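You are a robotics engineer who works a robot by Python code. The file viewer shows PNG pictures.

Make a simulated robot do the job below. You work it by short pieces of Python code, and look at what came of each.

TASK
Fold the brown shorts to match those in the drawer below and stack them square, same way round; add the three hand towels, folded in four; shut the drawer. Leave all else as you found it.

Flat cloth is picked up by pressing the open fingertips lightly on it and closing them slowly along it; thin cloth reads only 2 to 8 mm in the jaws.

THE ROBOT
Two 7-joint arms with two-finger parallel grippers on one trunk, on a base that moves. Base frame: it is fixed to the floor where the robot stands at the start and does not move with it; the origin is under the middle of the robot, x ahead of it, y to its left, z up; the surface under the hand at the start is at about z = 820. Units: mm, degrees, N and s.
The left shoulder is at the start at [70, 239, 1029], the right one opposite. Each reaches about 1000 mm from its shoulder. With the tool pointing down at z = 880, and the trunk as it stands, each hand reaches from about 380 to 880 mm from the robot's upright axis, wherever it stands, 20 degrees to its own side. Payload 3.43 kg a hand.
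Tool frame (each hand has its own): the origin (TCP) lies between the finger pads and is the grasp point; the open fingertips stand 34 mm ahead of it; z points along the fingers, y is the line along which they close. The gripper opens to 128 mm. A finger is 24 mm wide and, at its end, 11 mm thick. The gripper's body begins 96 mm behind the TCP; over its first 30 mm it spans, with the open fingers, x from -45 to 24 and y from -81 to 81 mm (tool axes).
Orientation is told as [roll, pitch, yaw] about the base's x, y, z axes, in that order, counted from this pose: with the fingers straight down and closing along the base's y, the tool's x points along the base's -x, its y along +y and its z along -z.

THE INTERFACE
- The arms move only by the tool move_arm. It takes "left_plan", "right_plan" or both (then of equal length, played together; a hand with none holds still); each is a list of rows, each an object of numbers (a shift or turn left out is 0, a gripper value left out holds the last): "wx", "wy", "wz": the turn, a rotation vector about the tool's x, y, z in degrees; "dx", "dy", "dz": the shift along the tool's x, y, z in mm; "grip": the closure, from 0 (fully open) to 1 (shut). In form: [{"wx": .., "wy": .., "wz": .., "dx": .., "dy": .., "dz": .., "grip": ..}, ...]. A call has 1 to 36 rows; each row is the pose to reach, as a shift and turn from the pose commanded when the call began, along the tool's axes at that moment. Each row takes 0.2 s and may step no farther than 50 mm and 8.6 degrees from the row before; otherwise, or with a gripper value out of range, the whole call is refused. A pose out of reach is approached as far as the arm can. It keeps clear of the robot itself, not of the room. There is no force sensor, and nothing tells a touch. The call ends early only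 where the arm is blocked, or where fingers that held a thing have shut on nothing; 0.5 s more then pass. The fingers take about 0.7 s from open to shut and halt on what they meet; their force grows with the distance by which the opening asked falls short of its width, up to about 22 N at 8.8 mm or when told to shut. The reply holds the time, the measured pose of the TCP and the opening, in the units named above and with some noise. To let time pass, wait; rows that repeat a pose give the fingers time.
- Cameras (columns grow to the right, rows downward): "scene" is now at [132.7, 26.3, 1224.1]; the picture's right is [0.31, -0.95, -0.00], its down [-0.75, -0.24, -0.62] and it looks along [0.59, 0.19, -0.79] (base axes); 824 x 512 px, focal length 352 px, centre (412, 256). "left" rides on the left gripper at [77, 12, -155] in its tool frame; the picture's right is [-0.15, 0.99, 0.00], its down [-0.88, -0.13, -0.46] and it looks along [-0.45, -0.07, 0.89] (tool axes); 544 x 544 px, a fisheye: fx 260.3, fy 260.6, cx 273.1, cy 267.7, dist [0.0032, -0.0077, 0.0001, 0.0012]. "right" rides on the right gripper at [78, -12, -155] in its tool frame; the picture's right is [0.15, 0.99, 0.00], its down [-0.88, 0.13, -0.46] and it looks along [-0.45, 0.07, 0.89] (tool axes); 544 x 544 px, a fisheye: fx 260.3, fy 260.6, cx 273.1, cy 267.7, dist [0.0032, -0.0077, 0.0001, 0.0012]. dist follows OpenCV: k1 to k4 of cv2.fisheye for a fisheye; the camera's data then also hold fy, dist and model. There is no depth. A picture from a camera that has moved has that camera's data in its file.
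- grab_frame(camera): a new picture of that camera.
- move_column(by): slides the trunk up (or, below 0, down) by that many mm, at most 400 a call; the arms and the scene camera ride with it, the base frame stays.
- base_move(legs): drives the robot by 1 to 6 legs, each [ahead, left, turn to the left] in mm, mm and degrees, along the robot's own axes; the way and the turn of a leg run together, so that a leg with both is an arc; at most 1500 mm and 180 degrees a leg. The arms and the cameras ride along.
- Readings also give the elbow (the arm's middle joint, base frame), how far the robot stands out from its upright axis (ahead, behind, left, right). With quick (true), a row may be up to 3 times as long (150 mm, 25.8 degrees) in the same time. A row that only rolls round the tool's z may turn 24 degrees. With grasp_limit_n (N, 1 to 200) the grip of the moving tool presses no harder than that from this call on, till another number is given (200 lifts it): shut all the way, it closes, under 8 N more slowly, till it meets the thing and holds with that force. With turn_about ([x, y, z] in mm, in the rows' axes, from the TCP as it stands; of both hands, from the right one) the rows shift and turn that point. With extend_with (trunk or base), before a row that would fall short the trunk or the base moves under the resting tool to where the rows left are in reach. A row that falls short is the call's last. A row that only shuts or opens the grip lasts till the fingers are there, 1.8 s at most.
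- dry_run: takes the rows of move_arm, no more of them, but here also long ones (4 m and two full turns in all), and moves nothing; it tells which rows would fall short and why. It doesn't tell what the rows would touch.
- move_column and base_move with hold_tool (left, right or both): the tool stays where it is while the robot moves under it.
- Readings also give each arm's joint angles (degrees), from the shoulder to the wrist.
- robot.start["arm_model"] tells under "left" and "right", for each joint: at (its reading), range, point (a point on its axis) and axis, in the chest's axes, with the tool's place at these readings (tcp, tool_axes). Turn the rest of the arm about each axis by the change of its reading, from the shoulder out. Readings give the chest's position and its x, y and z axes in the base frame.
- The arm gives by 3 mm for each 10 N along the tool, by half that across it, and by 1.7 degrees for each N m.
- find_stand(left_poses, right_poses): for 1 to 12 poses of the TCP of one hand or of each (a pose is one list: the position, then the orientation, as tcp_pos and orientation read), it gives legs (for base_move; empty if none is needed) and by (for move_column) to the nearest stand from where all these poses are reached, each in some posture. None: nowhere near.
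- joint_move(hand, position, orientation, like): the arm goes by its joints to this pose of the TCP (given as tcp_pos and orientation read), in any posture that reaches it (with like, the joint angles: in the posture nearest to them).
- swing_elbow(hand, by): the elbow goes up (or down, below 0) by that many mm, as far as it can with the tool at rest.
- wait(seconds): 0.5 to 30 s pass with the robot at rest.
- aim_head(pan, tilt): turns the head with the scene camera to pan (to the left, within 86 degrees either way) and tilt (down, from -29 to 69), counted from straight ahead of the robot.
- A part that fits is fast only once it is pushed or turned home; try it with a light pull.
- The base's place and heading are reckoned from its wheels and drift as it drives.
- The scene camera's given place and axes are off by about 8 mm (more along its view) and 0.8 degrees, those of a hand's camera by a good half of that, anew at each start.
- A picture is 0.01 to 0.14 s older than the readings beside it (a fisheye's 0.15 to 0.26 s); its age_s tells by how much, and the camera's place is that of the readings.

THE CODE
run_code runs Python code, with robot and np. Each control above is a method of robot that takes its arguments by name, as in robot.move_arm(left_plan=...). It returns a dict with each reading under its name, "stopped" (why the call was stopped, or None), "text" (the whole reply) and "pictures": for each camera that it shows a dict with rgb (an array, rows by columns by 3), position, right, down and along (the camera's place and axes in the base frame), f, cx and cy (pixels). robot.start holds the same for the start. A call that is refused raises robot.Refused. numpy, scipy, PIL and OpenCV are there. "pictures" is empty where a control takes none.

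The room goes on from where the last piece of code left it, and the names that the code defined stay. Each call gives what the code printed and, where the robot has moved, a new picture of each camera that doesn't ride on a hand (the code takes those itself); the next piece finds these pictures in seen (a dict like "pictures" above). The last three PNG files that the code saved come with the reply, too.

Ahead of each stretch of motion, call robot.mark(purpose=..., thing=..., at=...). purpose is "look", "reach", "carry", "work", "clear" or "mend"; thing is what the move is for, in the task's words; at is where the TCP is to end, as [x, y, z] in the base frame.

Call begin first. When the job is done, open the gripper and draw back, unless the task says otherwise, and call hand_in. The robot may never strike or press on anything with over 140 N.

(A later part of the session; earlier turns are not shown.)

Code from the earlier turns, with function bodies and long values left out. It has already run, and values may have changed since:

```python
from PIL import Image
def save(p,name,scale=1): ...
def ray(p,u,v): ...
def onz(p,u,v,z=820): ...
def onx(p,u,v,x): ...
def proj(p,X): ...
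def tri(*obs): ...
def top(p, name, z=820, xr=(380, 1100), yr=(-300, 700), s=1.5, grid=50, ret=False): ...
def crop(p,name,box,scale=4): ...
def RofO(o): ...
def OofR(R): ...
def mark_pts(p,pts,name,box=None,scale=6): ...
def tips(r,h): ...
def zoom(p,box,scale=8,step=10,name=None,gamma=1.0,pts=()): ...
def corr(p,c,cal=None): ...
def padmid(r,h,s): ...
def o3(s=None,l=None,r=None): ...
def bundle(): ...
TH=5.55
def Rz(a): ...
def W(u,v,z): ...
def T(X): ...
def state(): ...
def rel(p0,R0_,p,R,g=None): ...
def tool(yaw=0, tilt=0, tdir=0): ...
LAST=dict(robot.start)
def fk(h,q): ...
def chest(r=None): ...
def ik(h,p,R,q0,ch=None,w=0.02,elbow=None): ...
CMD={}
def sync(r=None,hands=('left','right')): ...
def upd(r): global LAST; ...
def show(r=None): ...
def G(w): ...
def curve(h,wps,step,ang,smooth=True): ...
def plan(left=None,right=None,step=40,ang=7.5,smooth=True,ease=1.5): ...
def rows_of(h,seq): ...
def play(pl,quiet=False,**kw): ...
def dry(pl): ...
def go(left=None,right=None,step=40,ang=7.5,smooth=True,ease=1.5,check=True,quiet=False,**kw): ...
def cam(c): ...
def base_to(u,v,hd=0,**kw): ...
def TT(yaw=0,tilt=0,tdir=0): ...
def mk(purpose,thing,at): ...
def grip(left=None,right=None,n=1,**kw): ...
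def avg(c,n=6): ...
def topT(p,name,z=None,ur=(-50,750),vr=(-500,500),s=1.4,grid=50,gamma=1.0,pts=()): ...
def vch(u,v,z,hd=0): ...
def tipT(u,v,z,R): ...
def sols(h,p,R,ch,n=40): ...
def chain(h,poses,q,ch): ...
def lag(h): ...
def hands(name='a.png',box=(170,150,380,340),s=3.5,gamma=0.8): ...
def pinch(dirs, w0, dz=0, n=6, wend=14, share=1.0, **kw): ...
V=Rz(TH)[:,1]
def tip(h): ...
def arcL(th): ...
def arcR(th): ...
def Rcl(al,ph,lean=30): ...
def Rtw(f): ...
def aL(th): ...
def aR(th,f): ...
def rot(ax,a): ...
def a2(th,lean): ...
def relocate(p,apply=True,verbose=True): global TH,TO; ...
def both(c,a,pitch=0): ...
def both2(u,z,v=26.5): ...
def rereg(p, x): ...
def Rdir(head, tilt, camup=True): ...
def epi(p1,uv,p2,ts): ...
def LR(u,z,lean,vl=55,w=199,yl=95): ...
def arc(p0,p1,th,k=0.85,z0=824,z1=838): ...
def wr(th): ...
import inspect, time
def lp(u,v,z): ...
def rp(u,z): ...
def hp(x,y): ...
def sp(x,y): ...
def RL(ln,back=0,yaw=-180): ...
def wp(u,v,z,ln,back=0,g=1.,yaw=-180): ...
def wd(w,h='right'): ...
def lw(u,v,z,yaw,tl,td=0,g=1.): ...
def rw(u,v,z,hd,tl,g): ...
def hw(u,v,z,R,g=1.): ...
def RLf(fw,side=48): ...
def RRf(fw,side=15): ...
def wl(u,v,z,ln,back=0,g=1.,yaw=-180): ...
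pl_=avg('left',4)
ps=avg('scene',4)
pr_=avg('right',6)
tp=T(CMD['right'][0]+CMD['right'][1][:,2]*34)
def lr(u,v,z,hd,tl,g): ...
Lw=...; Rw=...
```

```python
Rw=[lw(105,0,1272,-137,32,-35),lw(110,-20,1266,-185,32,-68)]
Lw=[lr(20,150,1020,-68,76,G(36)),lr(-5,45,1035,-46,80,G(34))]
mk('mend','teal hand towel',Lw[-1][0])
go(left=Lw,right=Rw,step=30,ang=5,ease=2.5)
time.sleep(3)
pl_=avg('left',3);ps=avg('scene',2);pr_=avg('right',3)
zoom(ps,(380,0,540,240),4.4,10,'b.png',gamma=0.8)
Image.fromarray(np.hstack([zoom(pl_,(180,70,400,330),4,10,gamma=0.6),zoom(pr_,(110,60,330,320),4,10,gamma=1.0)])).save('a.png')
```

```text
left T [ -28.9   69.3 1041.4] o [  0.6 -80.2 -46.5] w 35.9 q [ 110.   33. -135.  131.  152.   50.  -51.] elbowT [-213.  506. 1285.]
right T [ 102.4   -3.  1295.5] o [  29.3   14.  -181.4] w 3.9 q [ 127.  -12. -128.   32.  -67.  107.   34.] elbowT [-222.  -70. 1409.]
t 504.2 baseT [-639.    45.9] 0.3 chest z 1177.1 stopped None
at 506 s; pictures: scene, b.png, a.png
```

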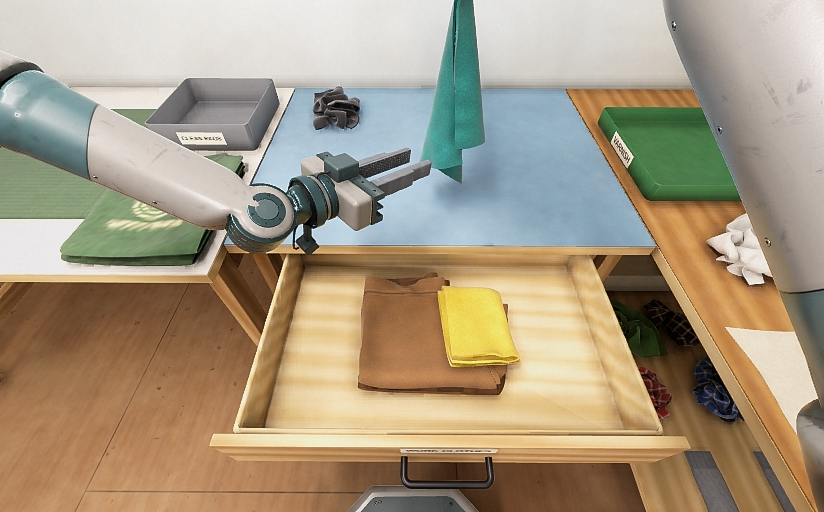

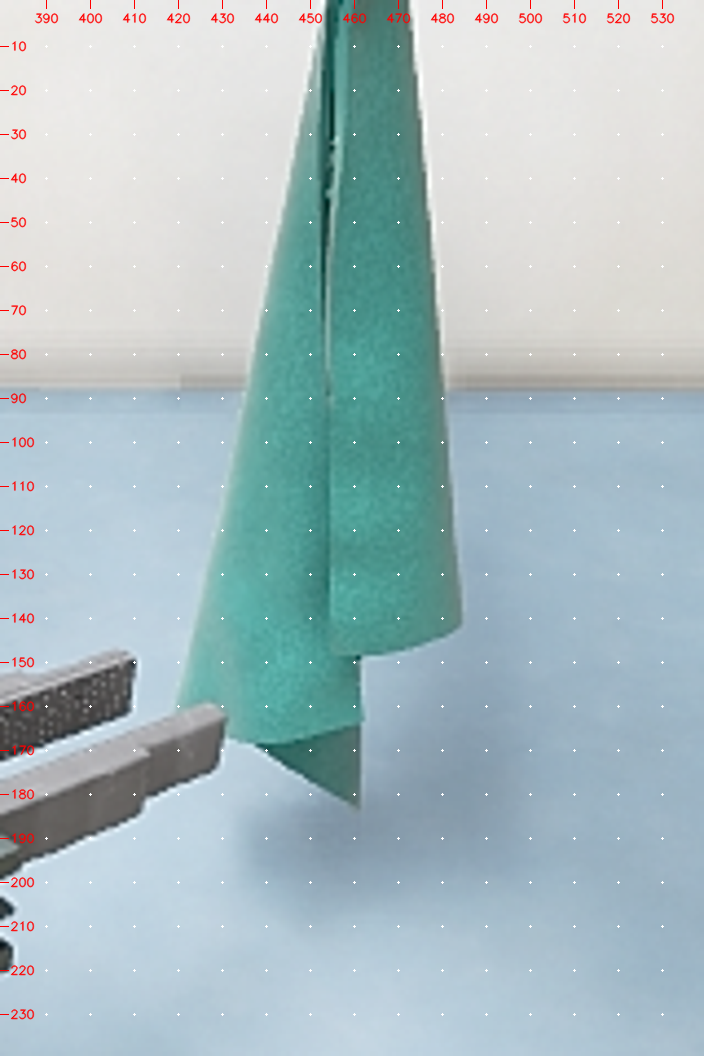

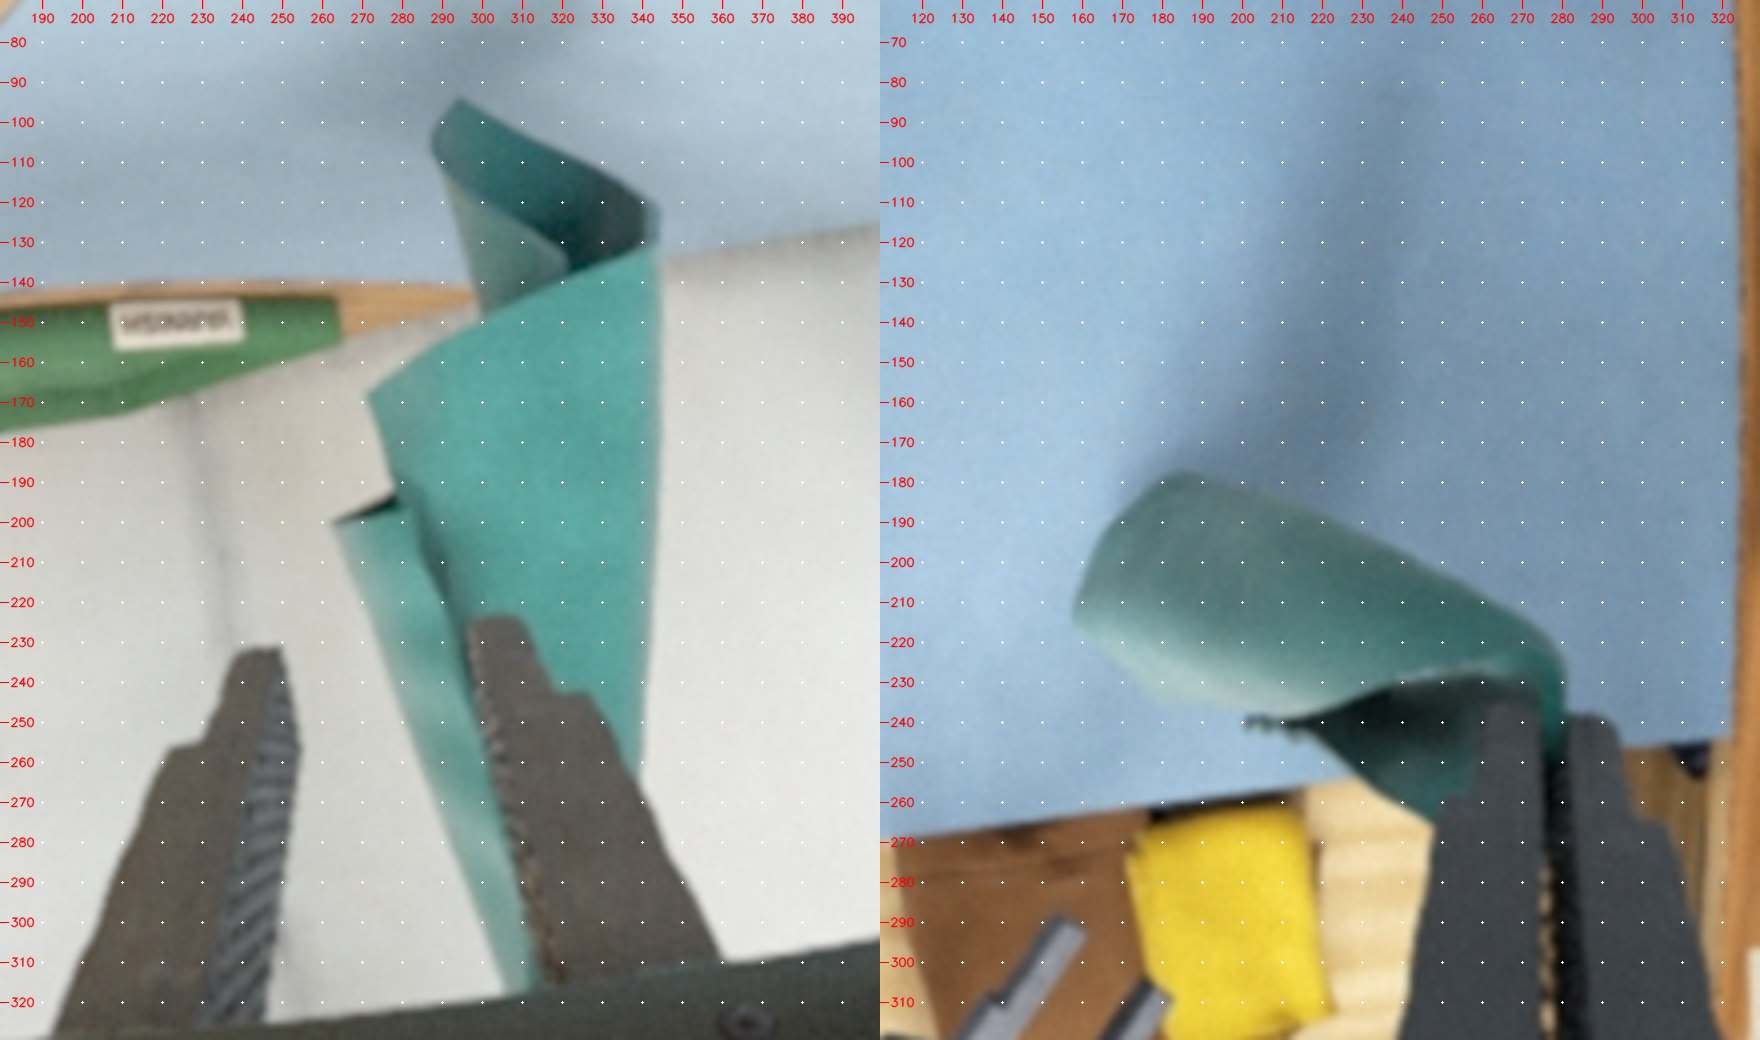

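```python
pl_=avg('left',6);ps=avg('scene',4);pr_=avg('right',4)
tp=T(CMD['right'][0]+CMD['right'][1][:,2]*34)
for nm,ob in [('D',[(ps,454.5,148.5),(pl_,281,196)]),('Dr',[(ps,454.5,148.5),(pr_,201,240)]),('A',[(ps,462,163),(pl_,271,168)]),('D lobe',[(ps,484,141),(pl_,262.5,200)]),('A bottom',[(ps,445,168.5),(pl_,293,153)]),('A left',[(ps,420,160),(pl_,343,129)]),('tail',[(ps,461,183),(pl_,294,94)])]:
    X,e=tri(*ob);print(nm,T(X),e,round(np.linalg.norm(T(X)-tp)))
zoom(pl_,(245,150,335,260),10,10,'a.png',gamma=0.7)
```

```text
D [  73.7  -23.9 1004.2] [0.2, 0.2] 264
Dr [  78.3  -26.7 1001.6] [2.2, 2.2] 266
A [ 80.7 -42.  968.2] [0.7, 0.7] 300
D lobe [  92.4  -80.1 1007.9] [0.1, 0.1] 266
A bottom [ 85.6  -9.4 954.2] [2.9, 2.9] 313
A left [134.2  36.5 934. ] [2.6, 2.6] 338
tail [168.8 -60.4 848.7] [0.3, 0.3] 423
at 506 s; pictures: a.png
```

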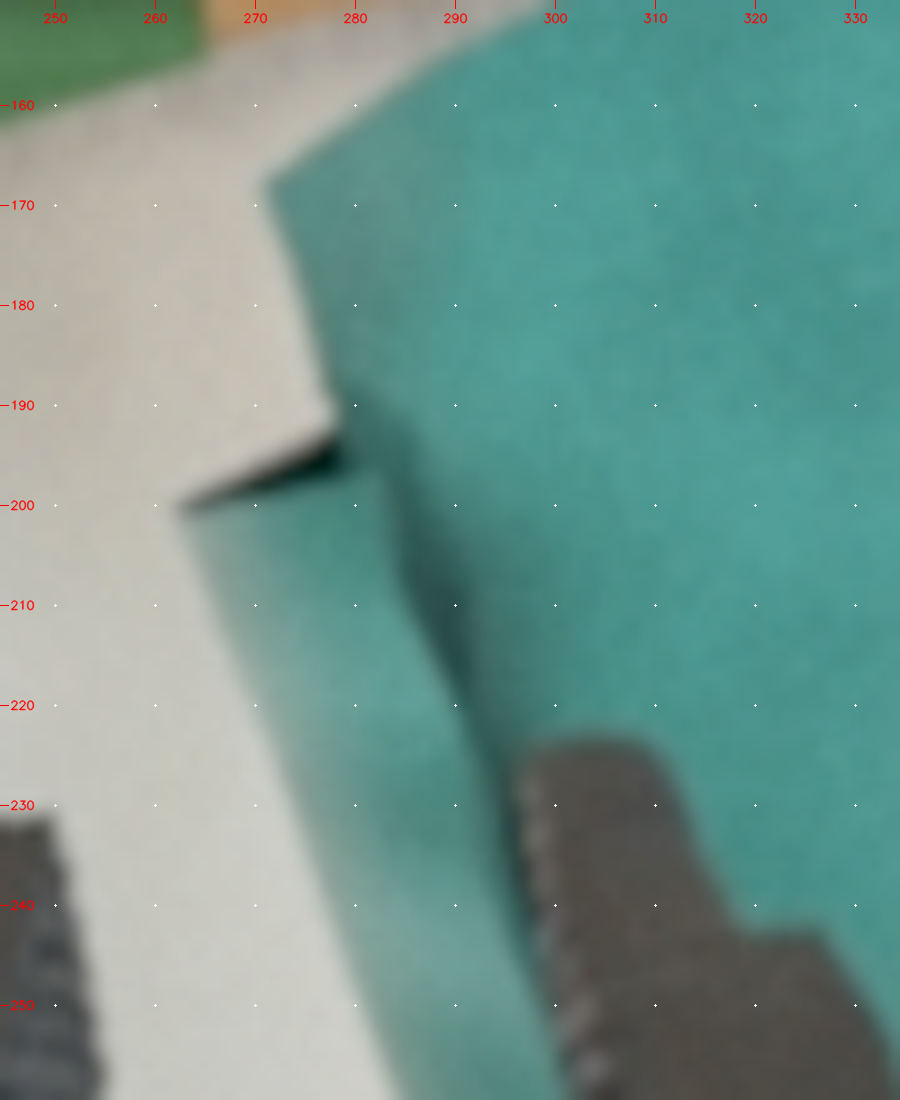

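```python
Rw=[lw(110,-20,1266,-158,33,-74)]
print(dry(plan(right=Rw,step=30,ang=4)))
go(right=Rw,step=30,ang=4,ease=2)
time.sleep(3)
pl_=avg('left',4);ps=avg('scene',2);pr_=avg('right',3)
zoom(ps,(400,60,520,220),6.5,10,'b.png',gamma=0.8)
Image.fromarray(np.hstack([zoom(pl_,(200,90,380,290),5,10,gamma=0.6),zoom(pr_,(130,110,310,310),5,10,gamma=1.0)])).save('a.png')
```

```text
True
left T [ -29.1   69.  1041.4] o [  0.7 -80.2 -46.6] w 35.9 q [ 110.   33. -135.  131.  152.   50.  -51.] elbowT [-212.  506. 1285.]
right T [ 104.2   -1.4 1295.5] o [  33.1   -3.3 -159. ] w 3.6 q [ 120.  -20. -128.   10.  -74.  114.   -6.] elbowT [-213.  -17. 1356.]
t 508.3 baseT [-639.    45.9] 0.3 chest z 1177.0 stopped None
at 512 s; pictures: scene, b.png, a.png
```

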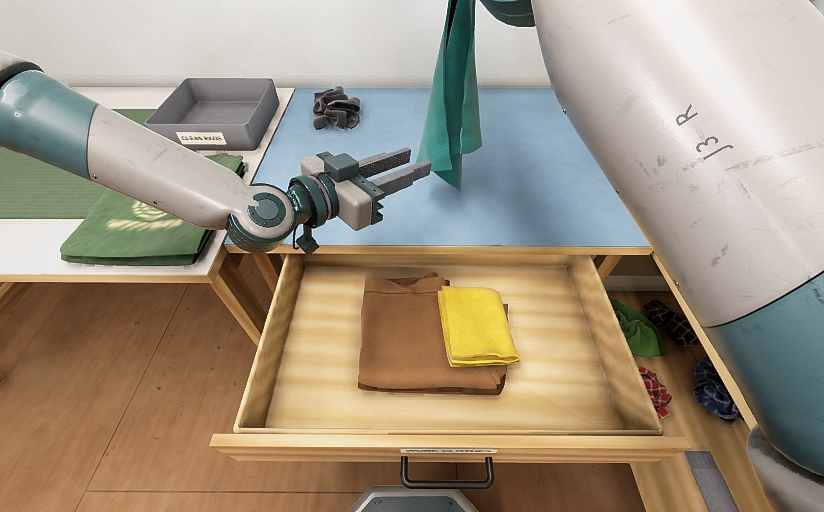

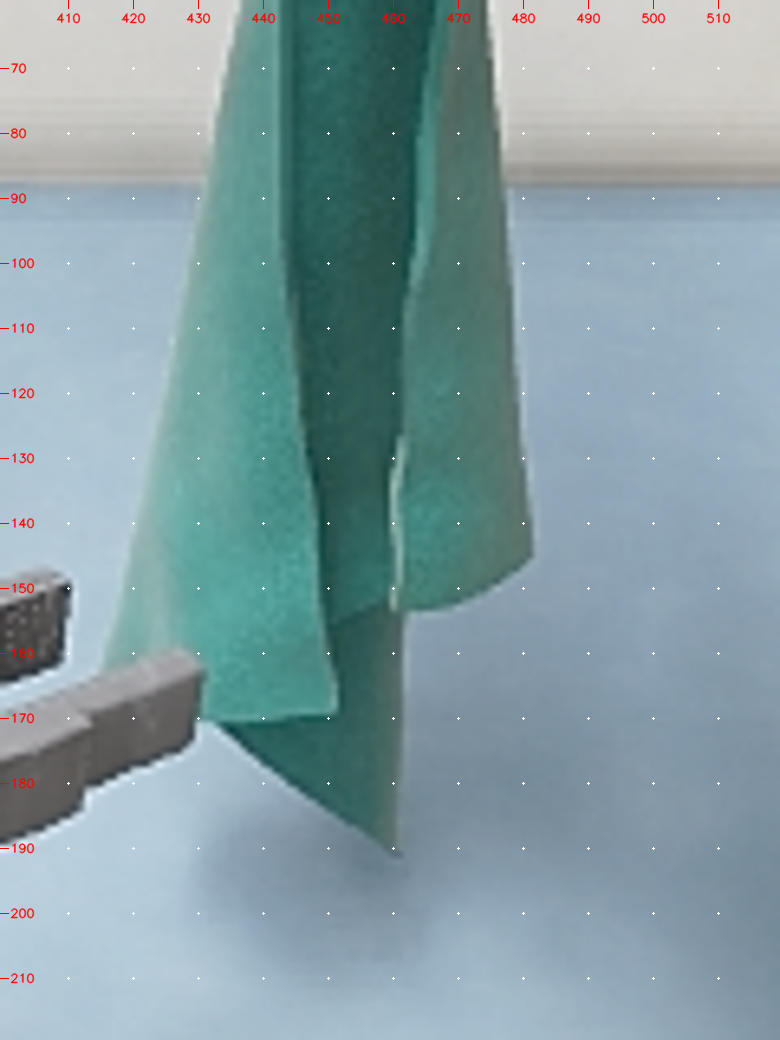

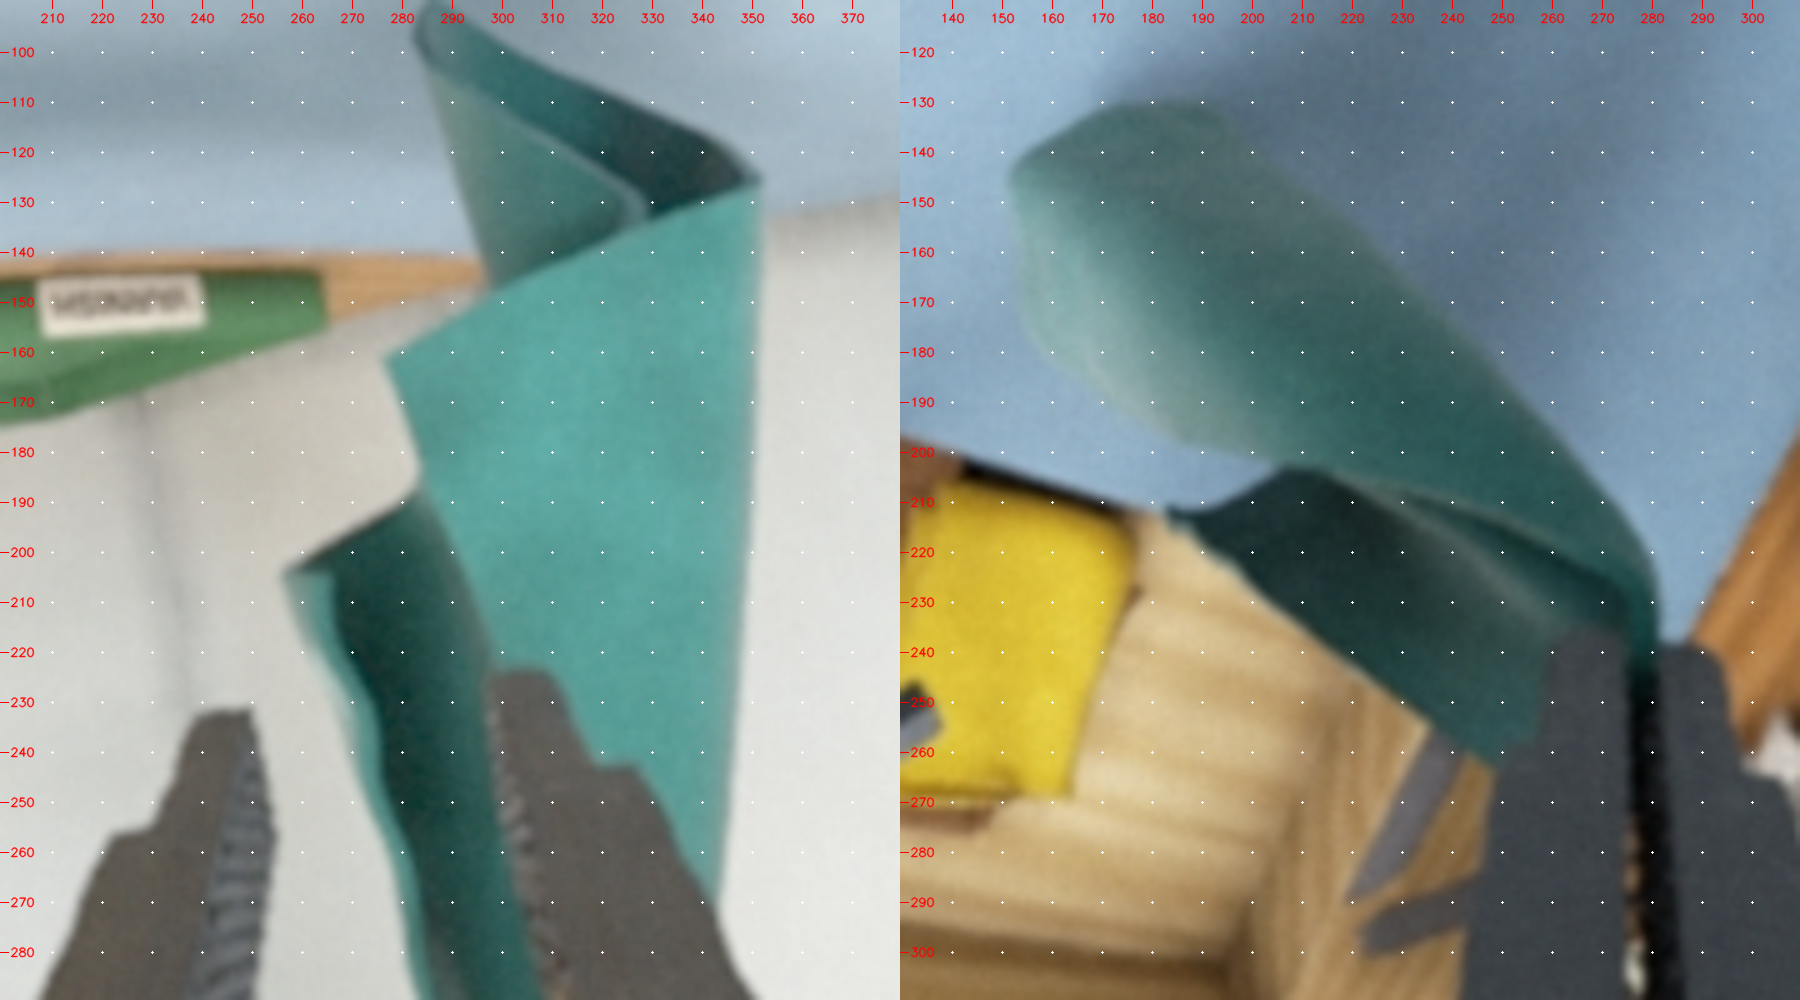

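```python
Dp=T(tri((ps,460,153.5),(pl_,264.5,204))[0]);Lb=T(tri((ps,481.5,145),(pl_,256.5,204))[0]);Ap=T(tri((ps,451,169),(pl_,276.5,161))[0]);D2=T(tri((ps,460,135),(pl_,272,228))[0])
print(Dp,D2,Lb,Ap)
hdl=-50;dv=np.array([np.cos(np.radians(hdl)),np.sin(np.radians(hdl))])
rim=(Dp[:2]+D2[:2])/2
w=[lr(*(rim-30*dv),Dp[2]+27,hdl+2,80,G(30)),lr(*(rim+30*dv),Dp[2]+17,hdl,80,G(28))]
mk('mend','teal hand towel',w[-1][0])
go(left=w,step=18,ang=5)
pl_=avg('left',3);ps=cam('scene')
zoom(pl_,(200,150,360,320),6,10,'a.png',gamma=0.6);zoom(ps,(400,80,520,220),6.5,10,'b.png',gamma=0.8)
```

```text
[  51.9  -31.  1009.5] [  58.6  -29.4 1040. ] [  74.7  -72.5 1011.1] [ 70.  -20.2 962.6]
left T [  51.9  -27.  1033.4] o [ -1.1 -80.1 -48.9] w 29.9 q [ 106.   21. -128.  111.  152.   39.  -45.] elbowT [-169.  421. 1268.]
right T [ 104.3   -0.6 1295.7] o [  33.1   -3.3 -159. ] w 3.6 q [ 120.  -20. -128.   10.  -74.  114.   -5.] elbowT [-214.  -15. 1357.]
t 513.9 baseT [-639.    45.9] 0.3 chest z 1177.0 stopped None
at 515 s; pictures: scene, a.png, b.png
```

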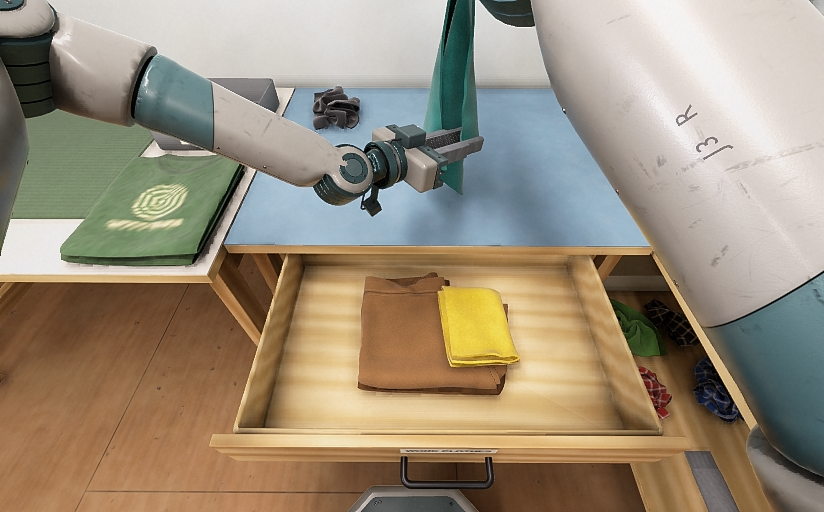

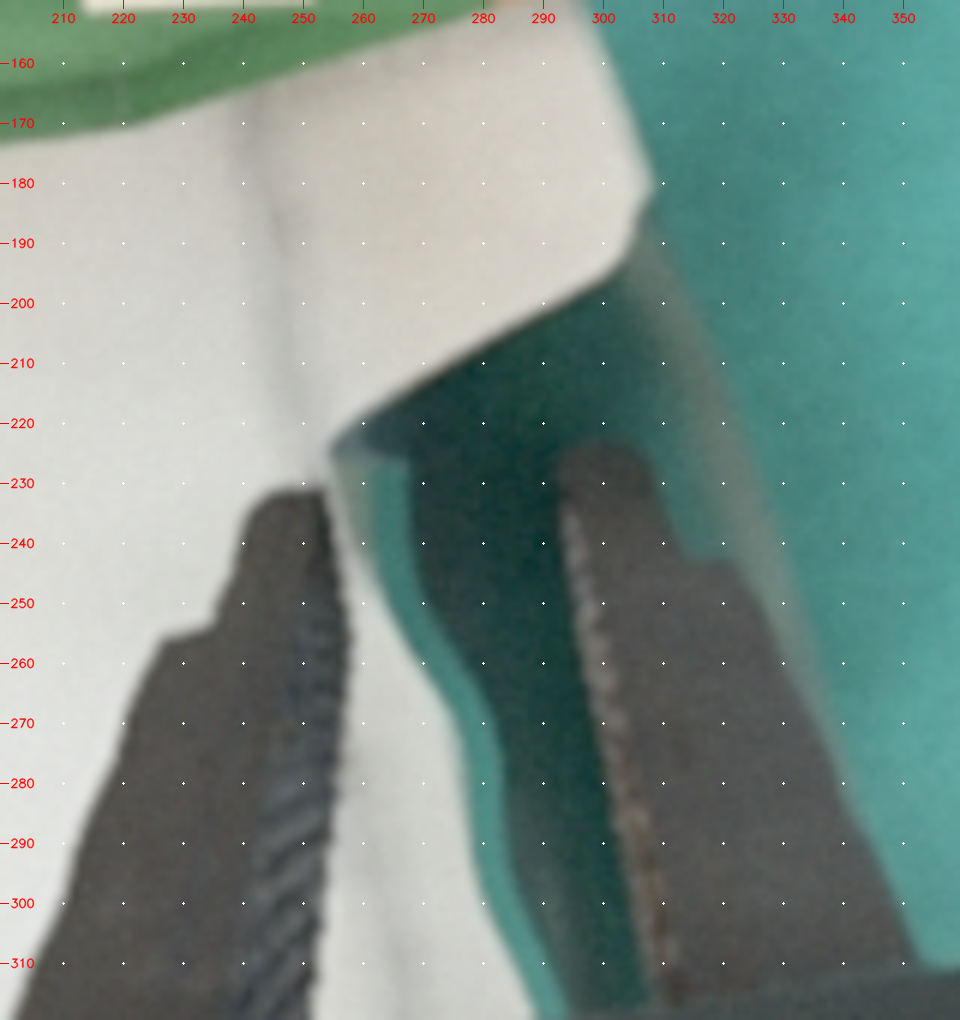

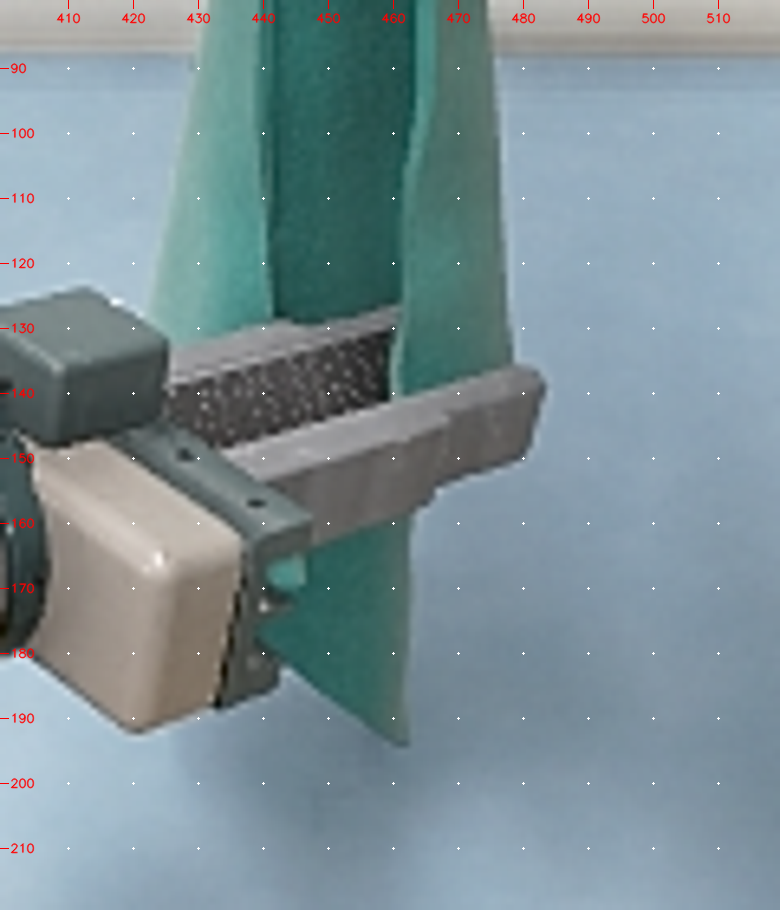

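```python
grip(left=G(14),n=1);grip(left=1.0)
print(LAST['left_grip_width'],LAST['right_grip_width'])
def RLd(fw,side=15): return rot(V,-fw)@TT(-90,side,-90)
def RRd(fw,side=46): return rot(V,-fw)@TT(-270,side,90)
Lw=[lr(55,25,1038,-58,72,1.),hw(70,120,1095,rot(V,-8)@TT(-78,45,-80)),hw(100,168,1205,RLd(22))]
Rw=[lw(110,-30,1262,-190,27,-35),lw(105,-50,1245,-232,32,35),hw(100,-68,1205,RRd(18))]
pl=plan(left=Lw,right=Rw,step=26,ang=6,ease=2)
ds=[round(np.linalg.norm((a[0]+a[1][:,2]*34)-(b[0]+b[1][:,2]*34))) for a,b in zip(pl['left'],pl['right'])]
print(ds)
if dry(pl) and max(ds)<247:
    mk('mend','teal hand towel',Lw[-1][0]);play(pl);time.sleep(2.5)
    ps=cam('scene');pr_=cam('right');pl_=cam('left')
    Image.fromarray(np.hstack([zoom(pl_,(120,60,420,360),3,0,gamma=0.8),zoom(pr_,(120,60,420,360),3,0,gamma=0.8)])).save('a.png')
    zoom(ps,(300,0,540,240),4.4,20,'b.png',gamma=0.8)
```

```text
3.4 3.6
[244, 242, 241, 240, 239, 238, 237, 237, 236, 235, 234, 233, 232, 231, 231, 230, 230, 229, 228, 227, 225, 225, 225, 226, 230, 234, 236]
left T [  86.   176.9 1236.1] o [ 22.7 -13.8 -95.6] w 3.4 q [ 134.   26. -122.   81.  125.  -62.  -48.] elbowT [-268.  452. 1441.]
right T [  91.6  -92.1 1227.5] o [-25.2 -43.1 108.1] w 3.6 q [ 117.   40. -105.   78.  -39.   59.  112.] elbowT [-248. -438. 1331.]
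t 523.0 baseT [-639.    45.9] 0.3 chest z 1177.6 stopped None
at 525 s; pictures: scene, a.png, b.png
```

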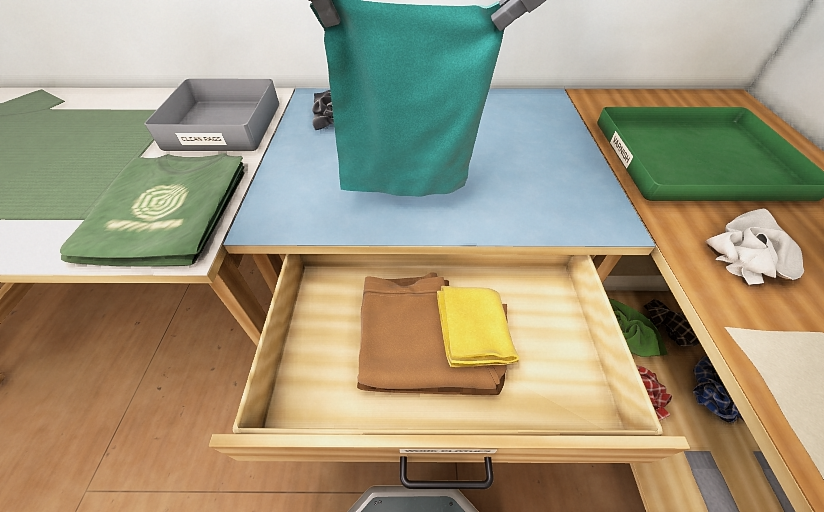

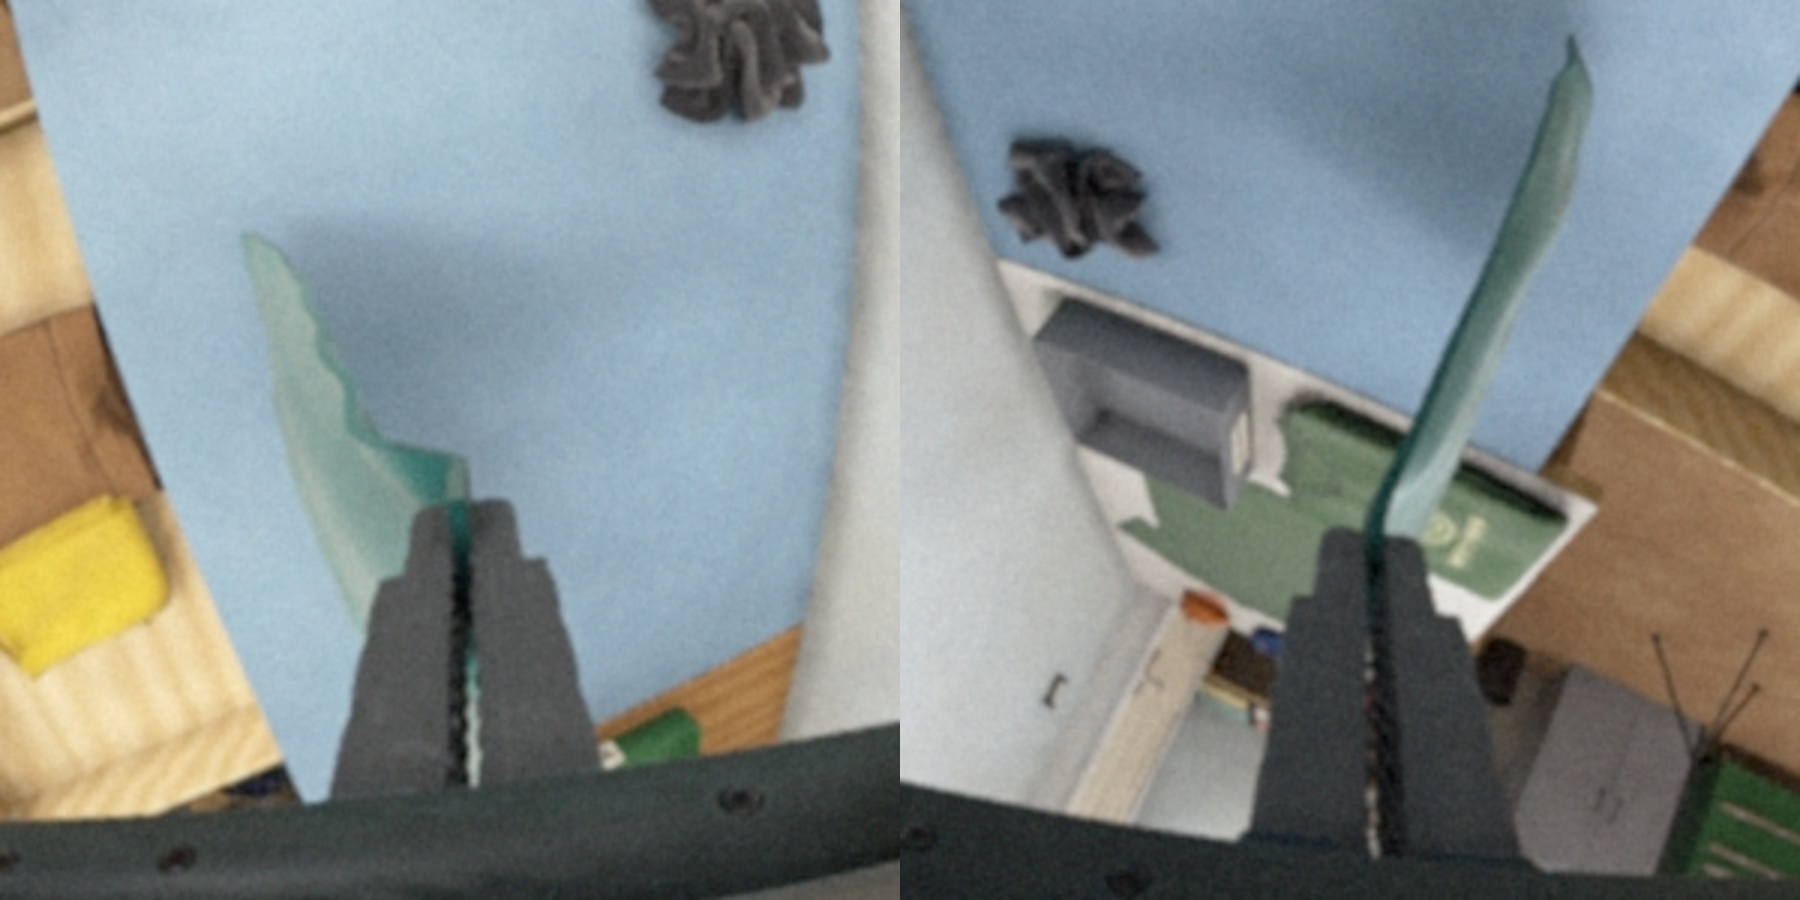

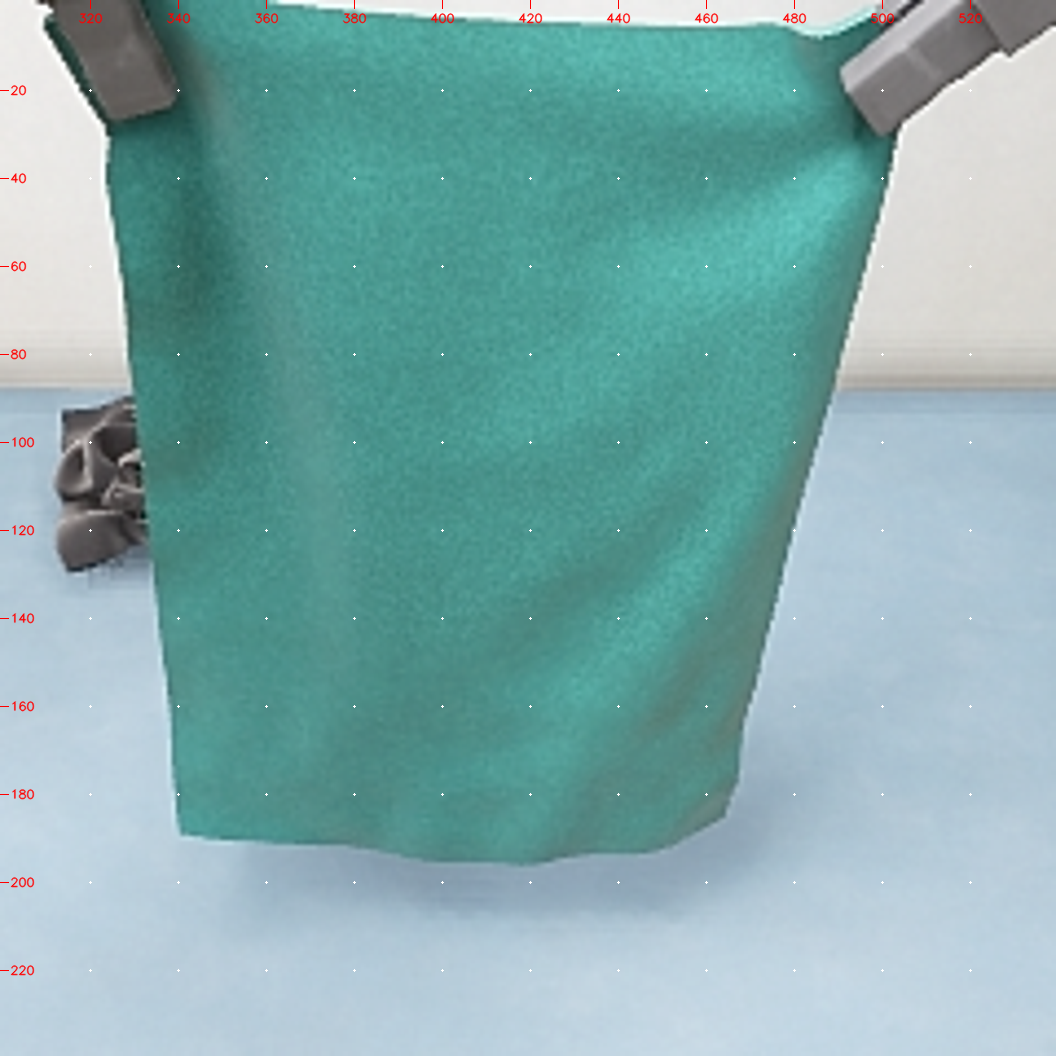

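```python
for nm,q in [('botL',(340,189)),('botM',(410,195)),('botR2',(450,193)),('botR',(464,185))]:
    o,d=ray(ps,*q);o=T(o);d=Rz(TH).T@d
    print(nm,[(o+d*(u-o[0])/d[0]).round() for u in(85,100,120)])
vL,vR=170,-70
path=[(62,1178,20),(48,1160,18),(68,1135,18),(120,1098,19),(180,1050,22),(236,1000,26)]
Lw=[hw(u,vL,z,RLd(f)) for u,z,f in path];Rw=[hw(u,vR,z+6,RRd(f)) for u,z,f in path]
mk('work','teal hand towel',Rw[-1][0])
go(left=Lw,right=Rw,step=20,ang=5,ease=2)
ps=avg('scene',3);pr_=avg('right',2);pl_=avg('left',2)
Image.fromarray(np.hstack([zoom(pl_,(60,60,420,360),2.5,0,gamma=0.8),zoom(pr_,(140,20,500,320),2.5,0,gamma=0.8)])).save('a.png')
topT(ps,'t.png',z=823,ur=(-20,320),vr=(-200,300),s=2.6,gamma=0.8)
```

```text
botL [array([ 85., 204., 900.]), array([100., 208., 887.]), array([120., 213., 871.])]
botM [array([ 85.,  57., 884.]), array([100.,  57., 871.]), array([120.,  58., 854.])]
botR2 [array([ 85., -27., 890.]), array([100., -29., 877.]), array([120., -32., 860.])]
botR [array([ 85., -55., 911.]), array([100., -57., 899.]), array([120., -61., 883.])]
left T [ 220.1  178.4 1030.4] o [ 26.9 -13.4 -96.7] w 3.4 q [ 110.   19. -124.   64.  117.  -46.  -57.] elbowT [-174.  407. 1305.]
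right T [ 224.3  -93.6 1027.8] o [-35.  -40.3 114.4] w 3.6 q [ 94.  29. -99.  53. -40.  52.  86.] elbowT [-174. -369. 1199.]
t 529.7 baseT [-639.    45.9] 0.3 chest z 1177.4 stopped None
at 530 s; pictures: scene, a.png, t.png
```

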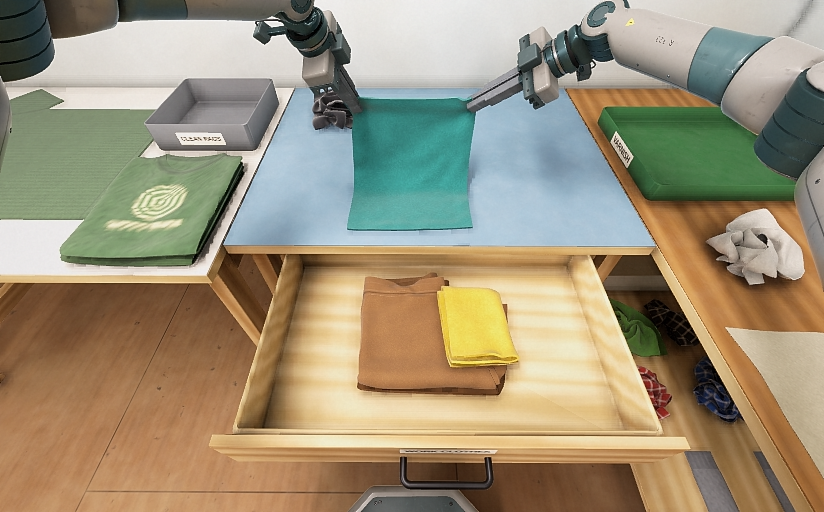

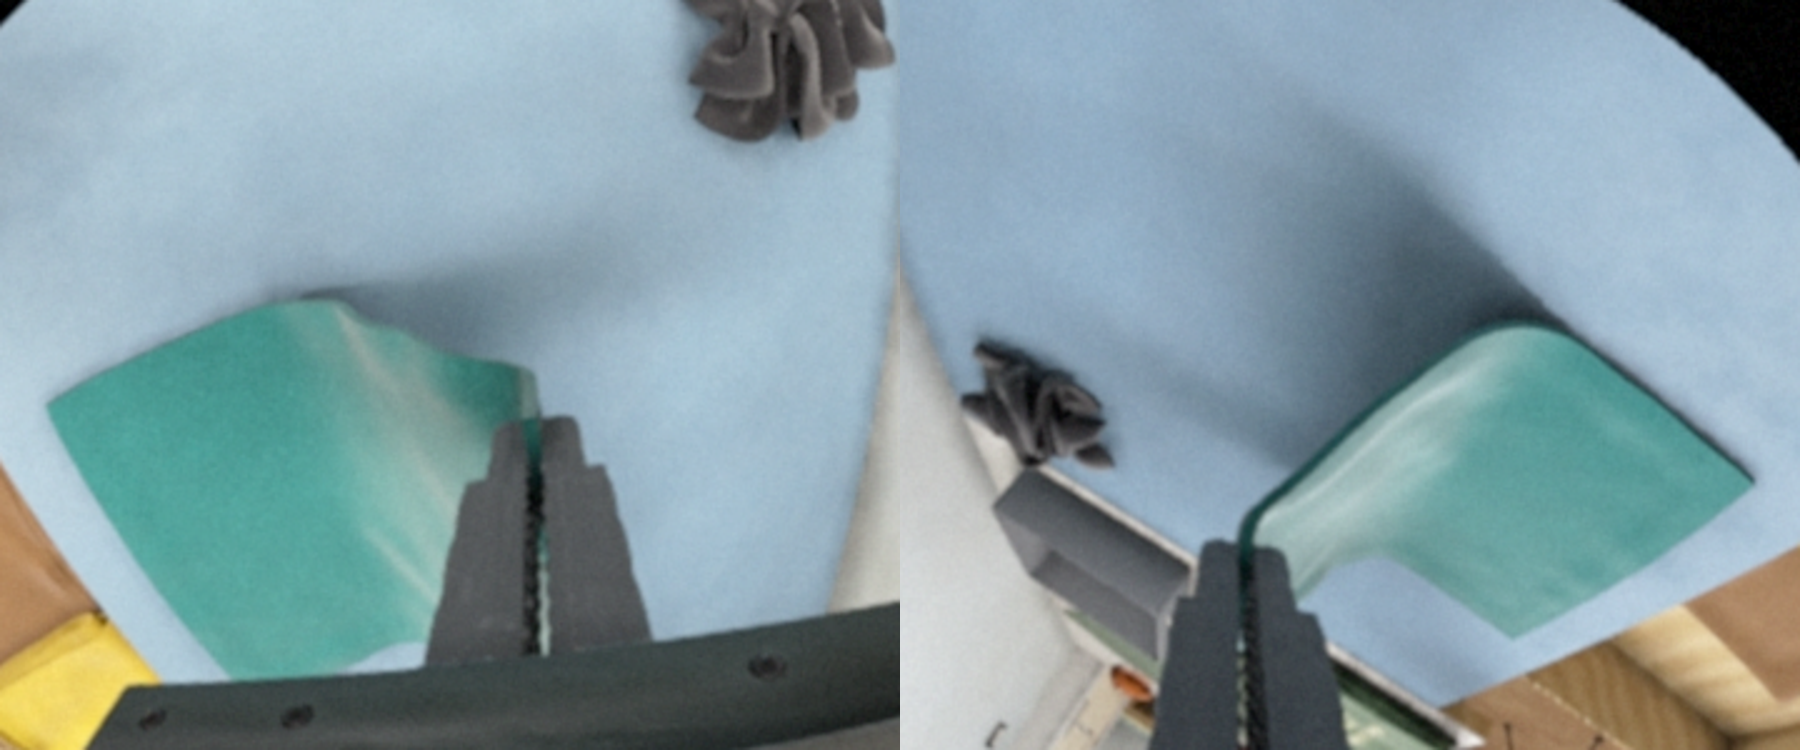

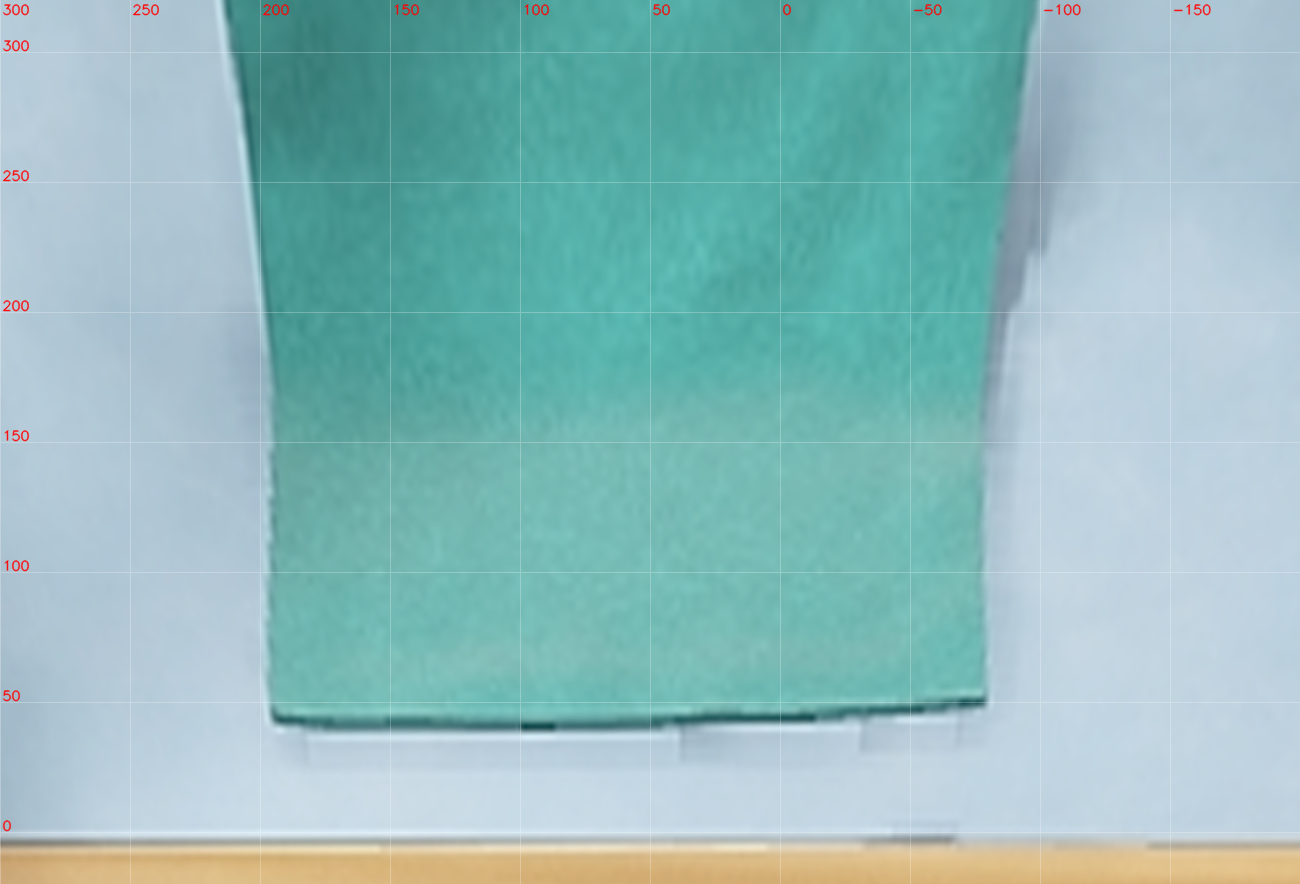

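```python
path=[(220,978,26),(170,962,28),(120,928,32),(86,882,37),(73,848,40)]
Lw=[hw(u+1*(i+1)/5,170+7*(i+1)/5,z,RLd(f*1.08)) for i,(u,z,f) in enumerate(path)];Rw=[hw(u-4*(i+1)/5,-70+6*(i+1)/5,z+5*(4-i)/5,RRd(f*0.92)) for i,(u,z,f) in enumerate(path)]
mk('work','teal hand towel',Rw[-1][0])
go(left=Lw,right=Rw,step=18,ang=5,ease=2)
ps=avg('scene',3);pr_=avg('right',2);pl_=avg('left',2)
Image.fromarray(np.hstack([zoom(pl_,(120,60,440,380),2.7,0,gamma=0.8),zoom(pr_,(120,60,440,380),2.7,0,gamma=0.8)])).save('a.png')
topT(ps,'t.png',z=823,ur=(-20,300),vr=(-200,300),s=2.6,gamma=0.8)
```

```text
left T [ 50.5 185.6 872.5] o [  44.1  -10.8 -100.3] w 3.4 q [  95.   38. -120.  114.   30.  -48.   12.] elbowT [-212.  531. 1193.]
right T [ 53.9 -88.8 867.2] o [-47.1 -35.4 121.9] w 3.6 q [  89.   47. -116.   99.  -60.    9.   96.] elbowT [-250. -482. 1156.]
t 533.9 baseT [-639.    45.9] 0.3 chest z 1177.3 stopped None
at 534 s; pictures: scene, a.png, t.png
```

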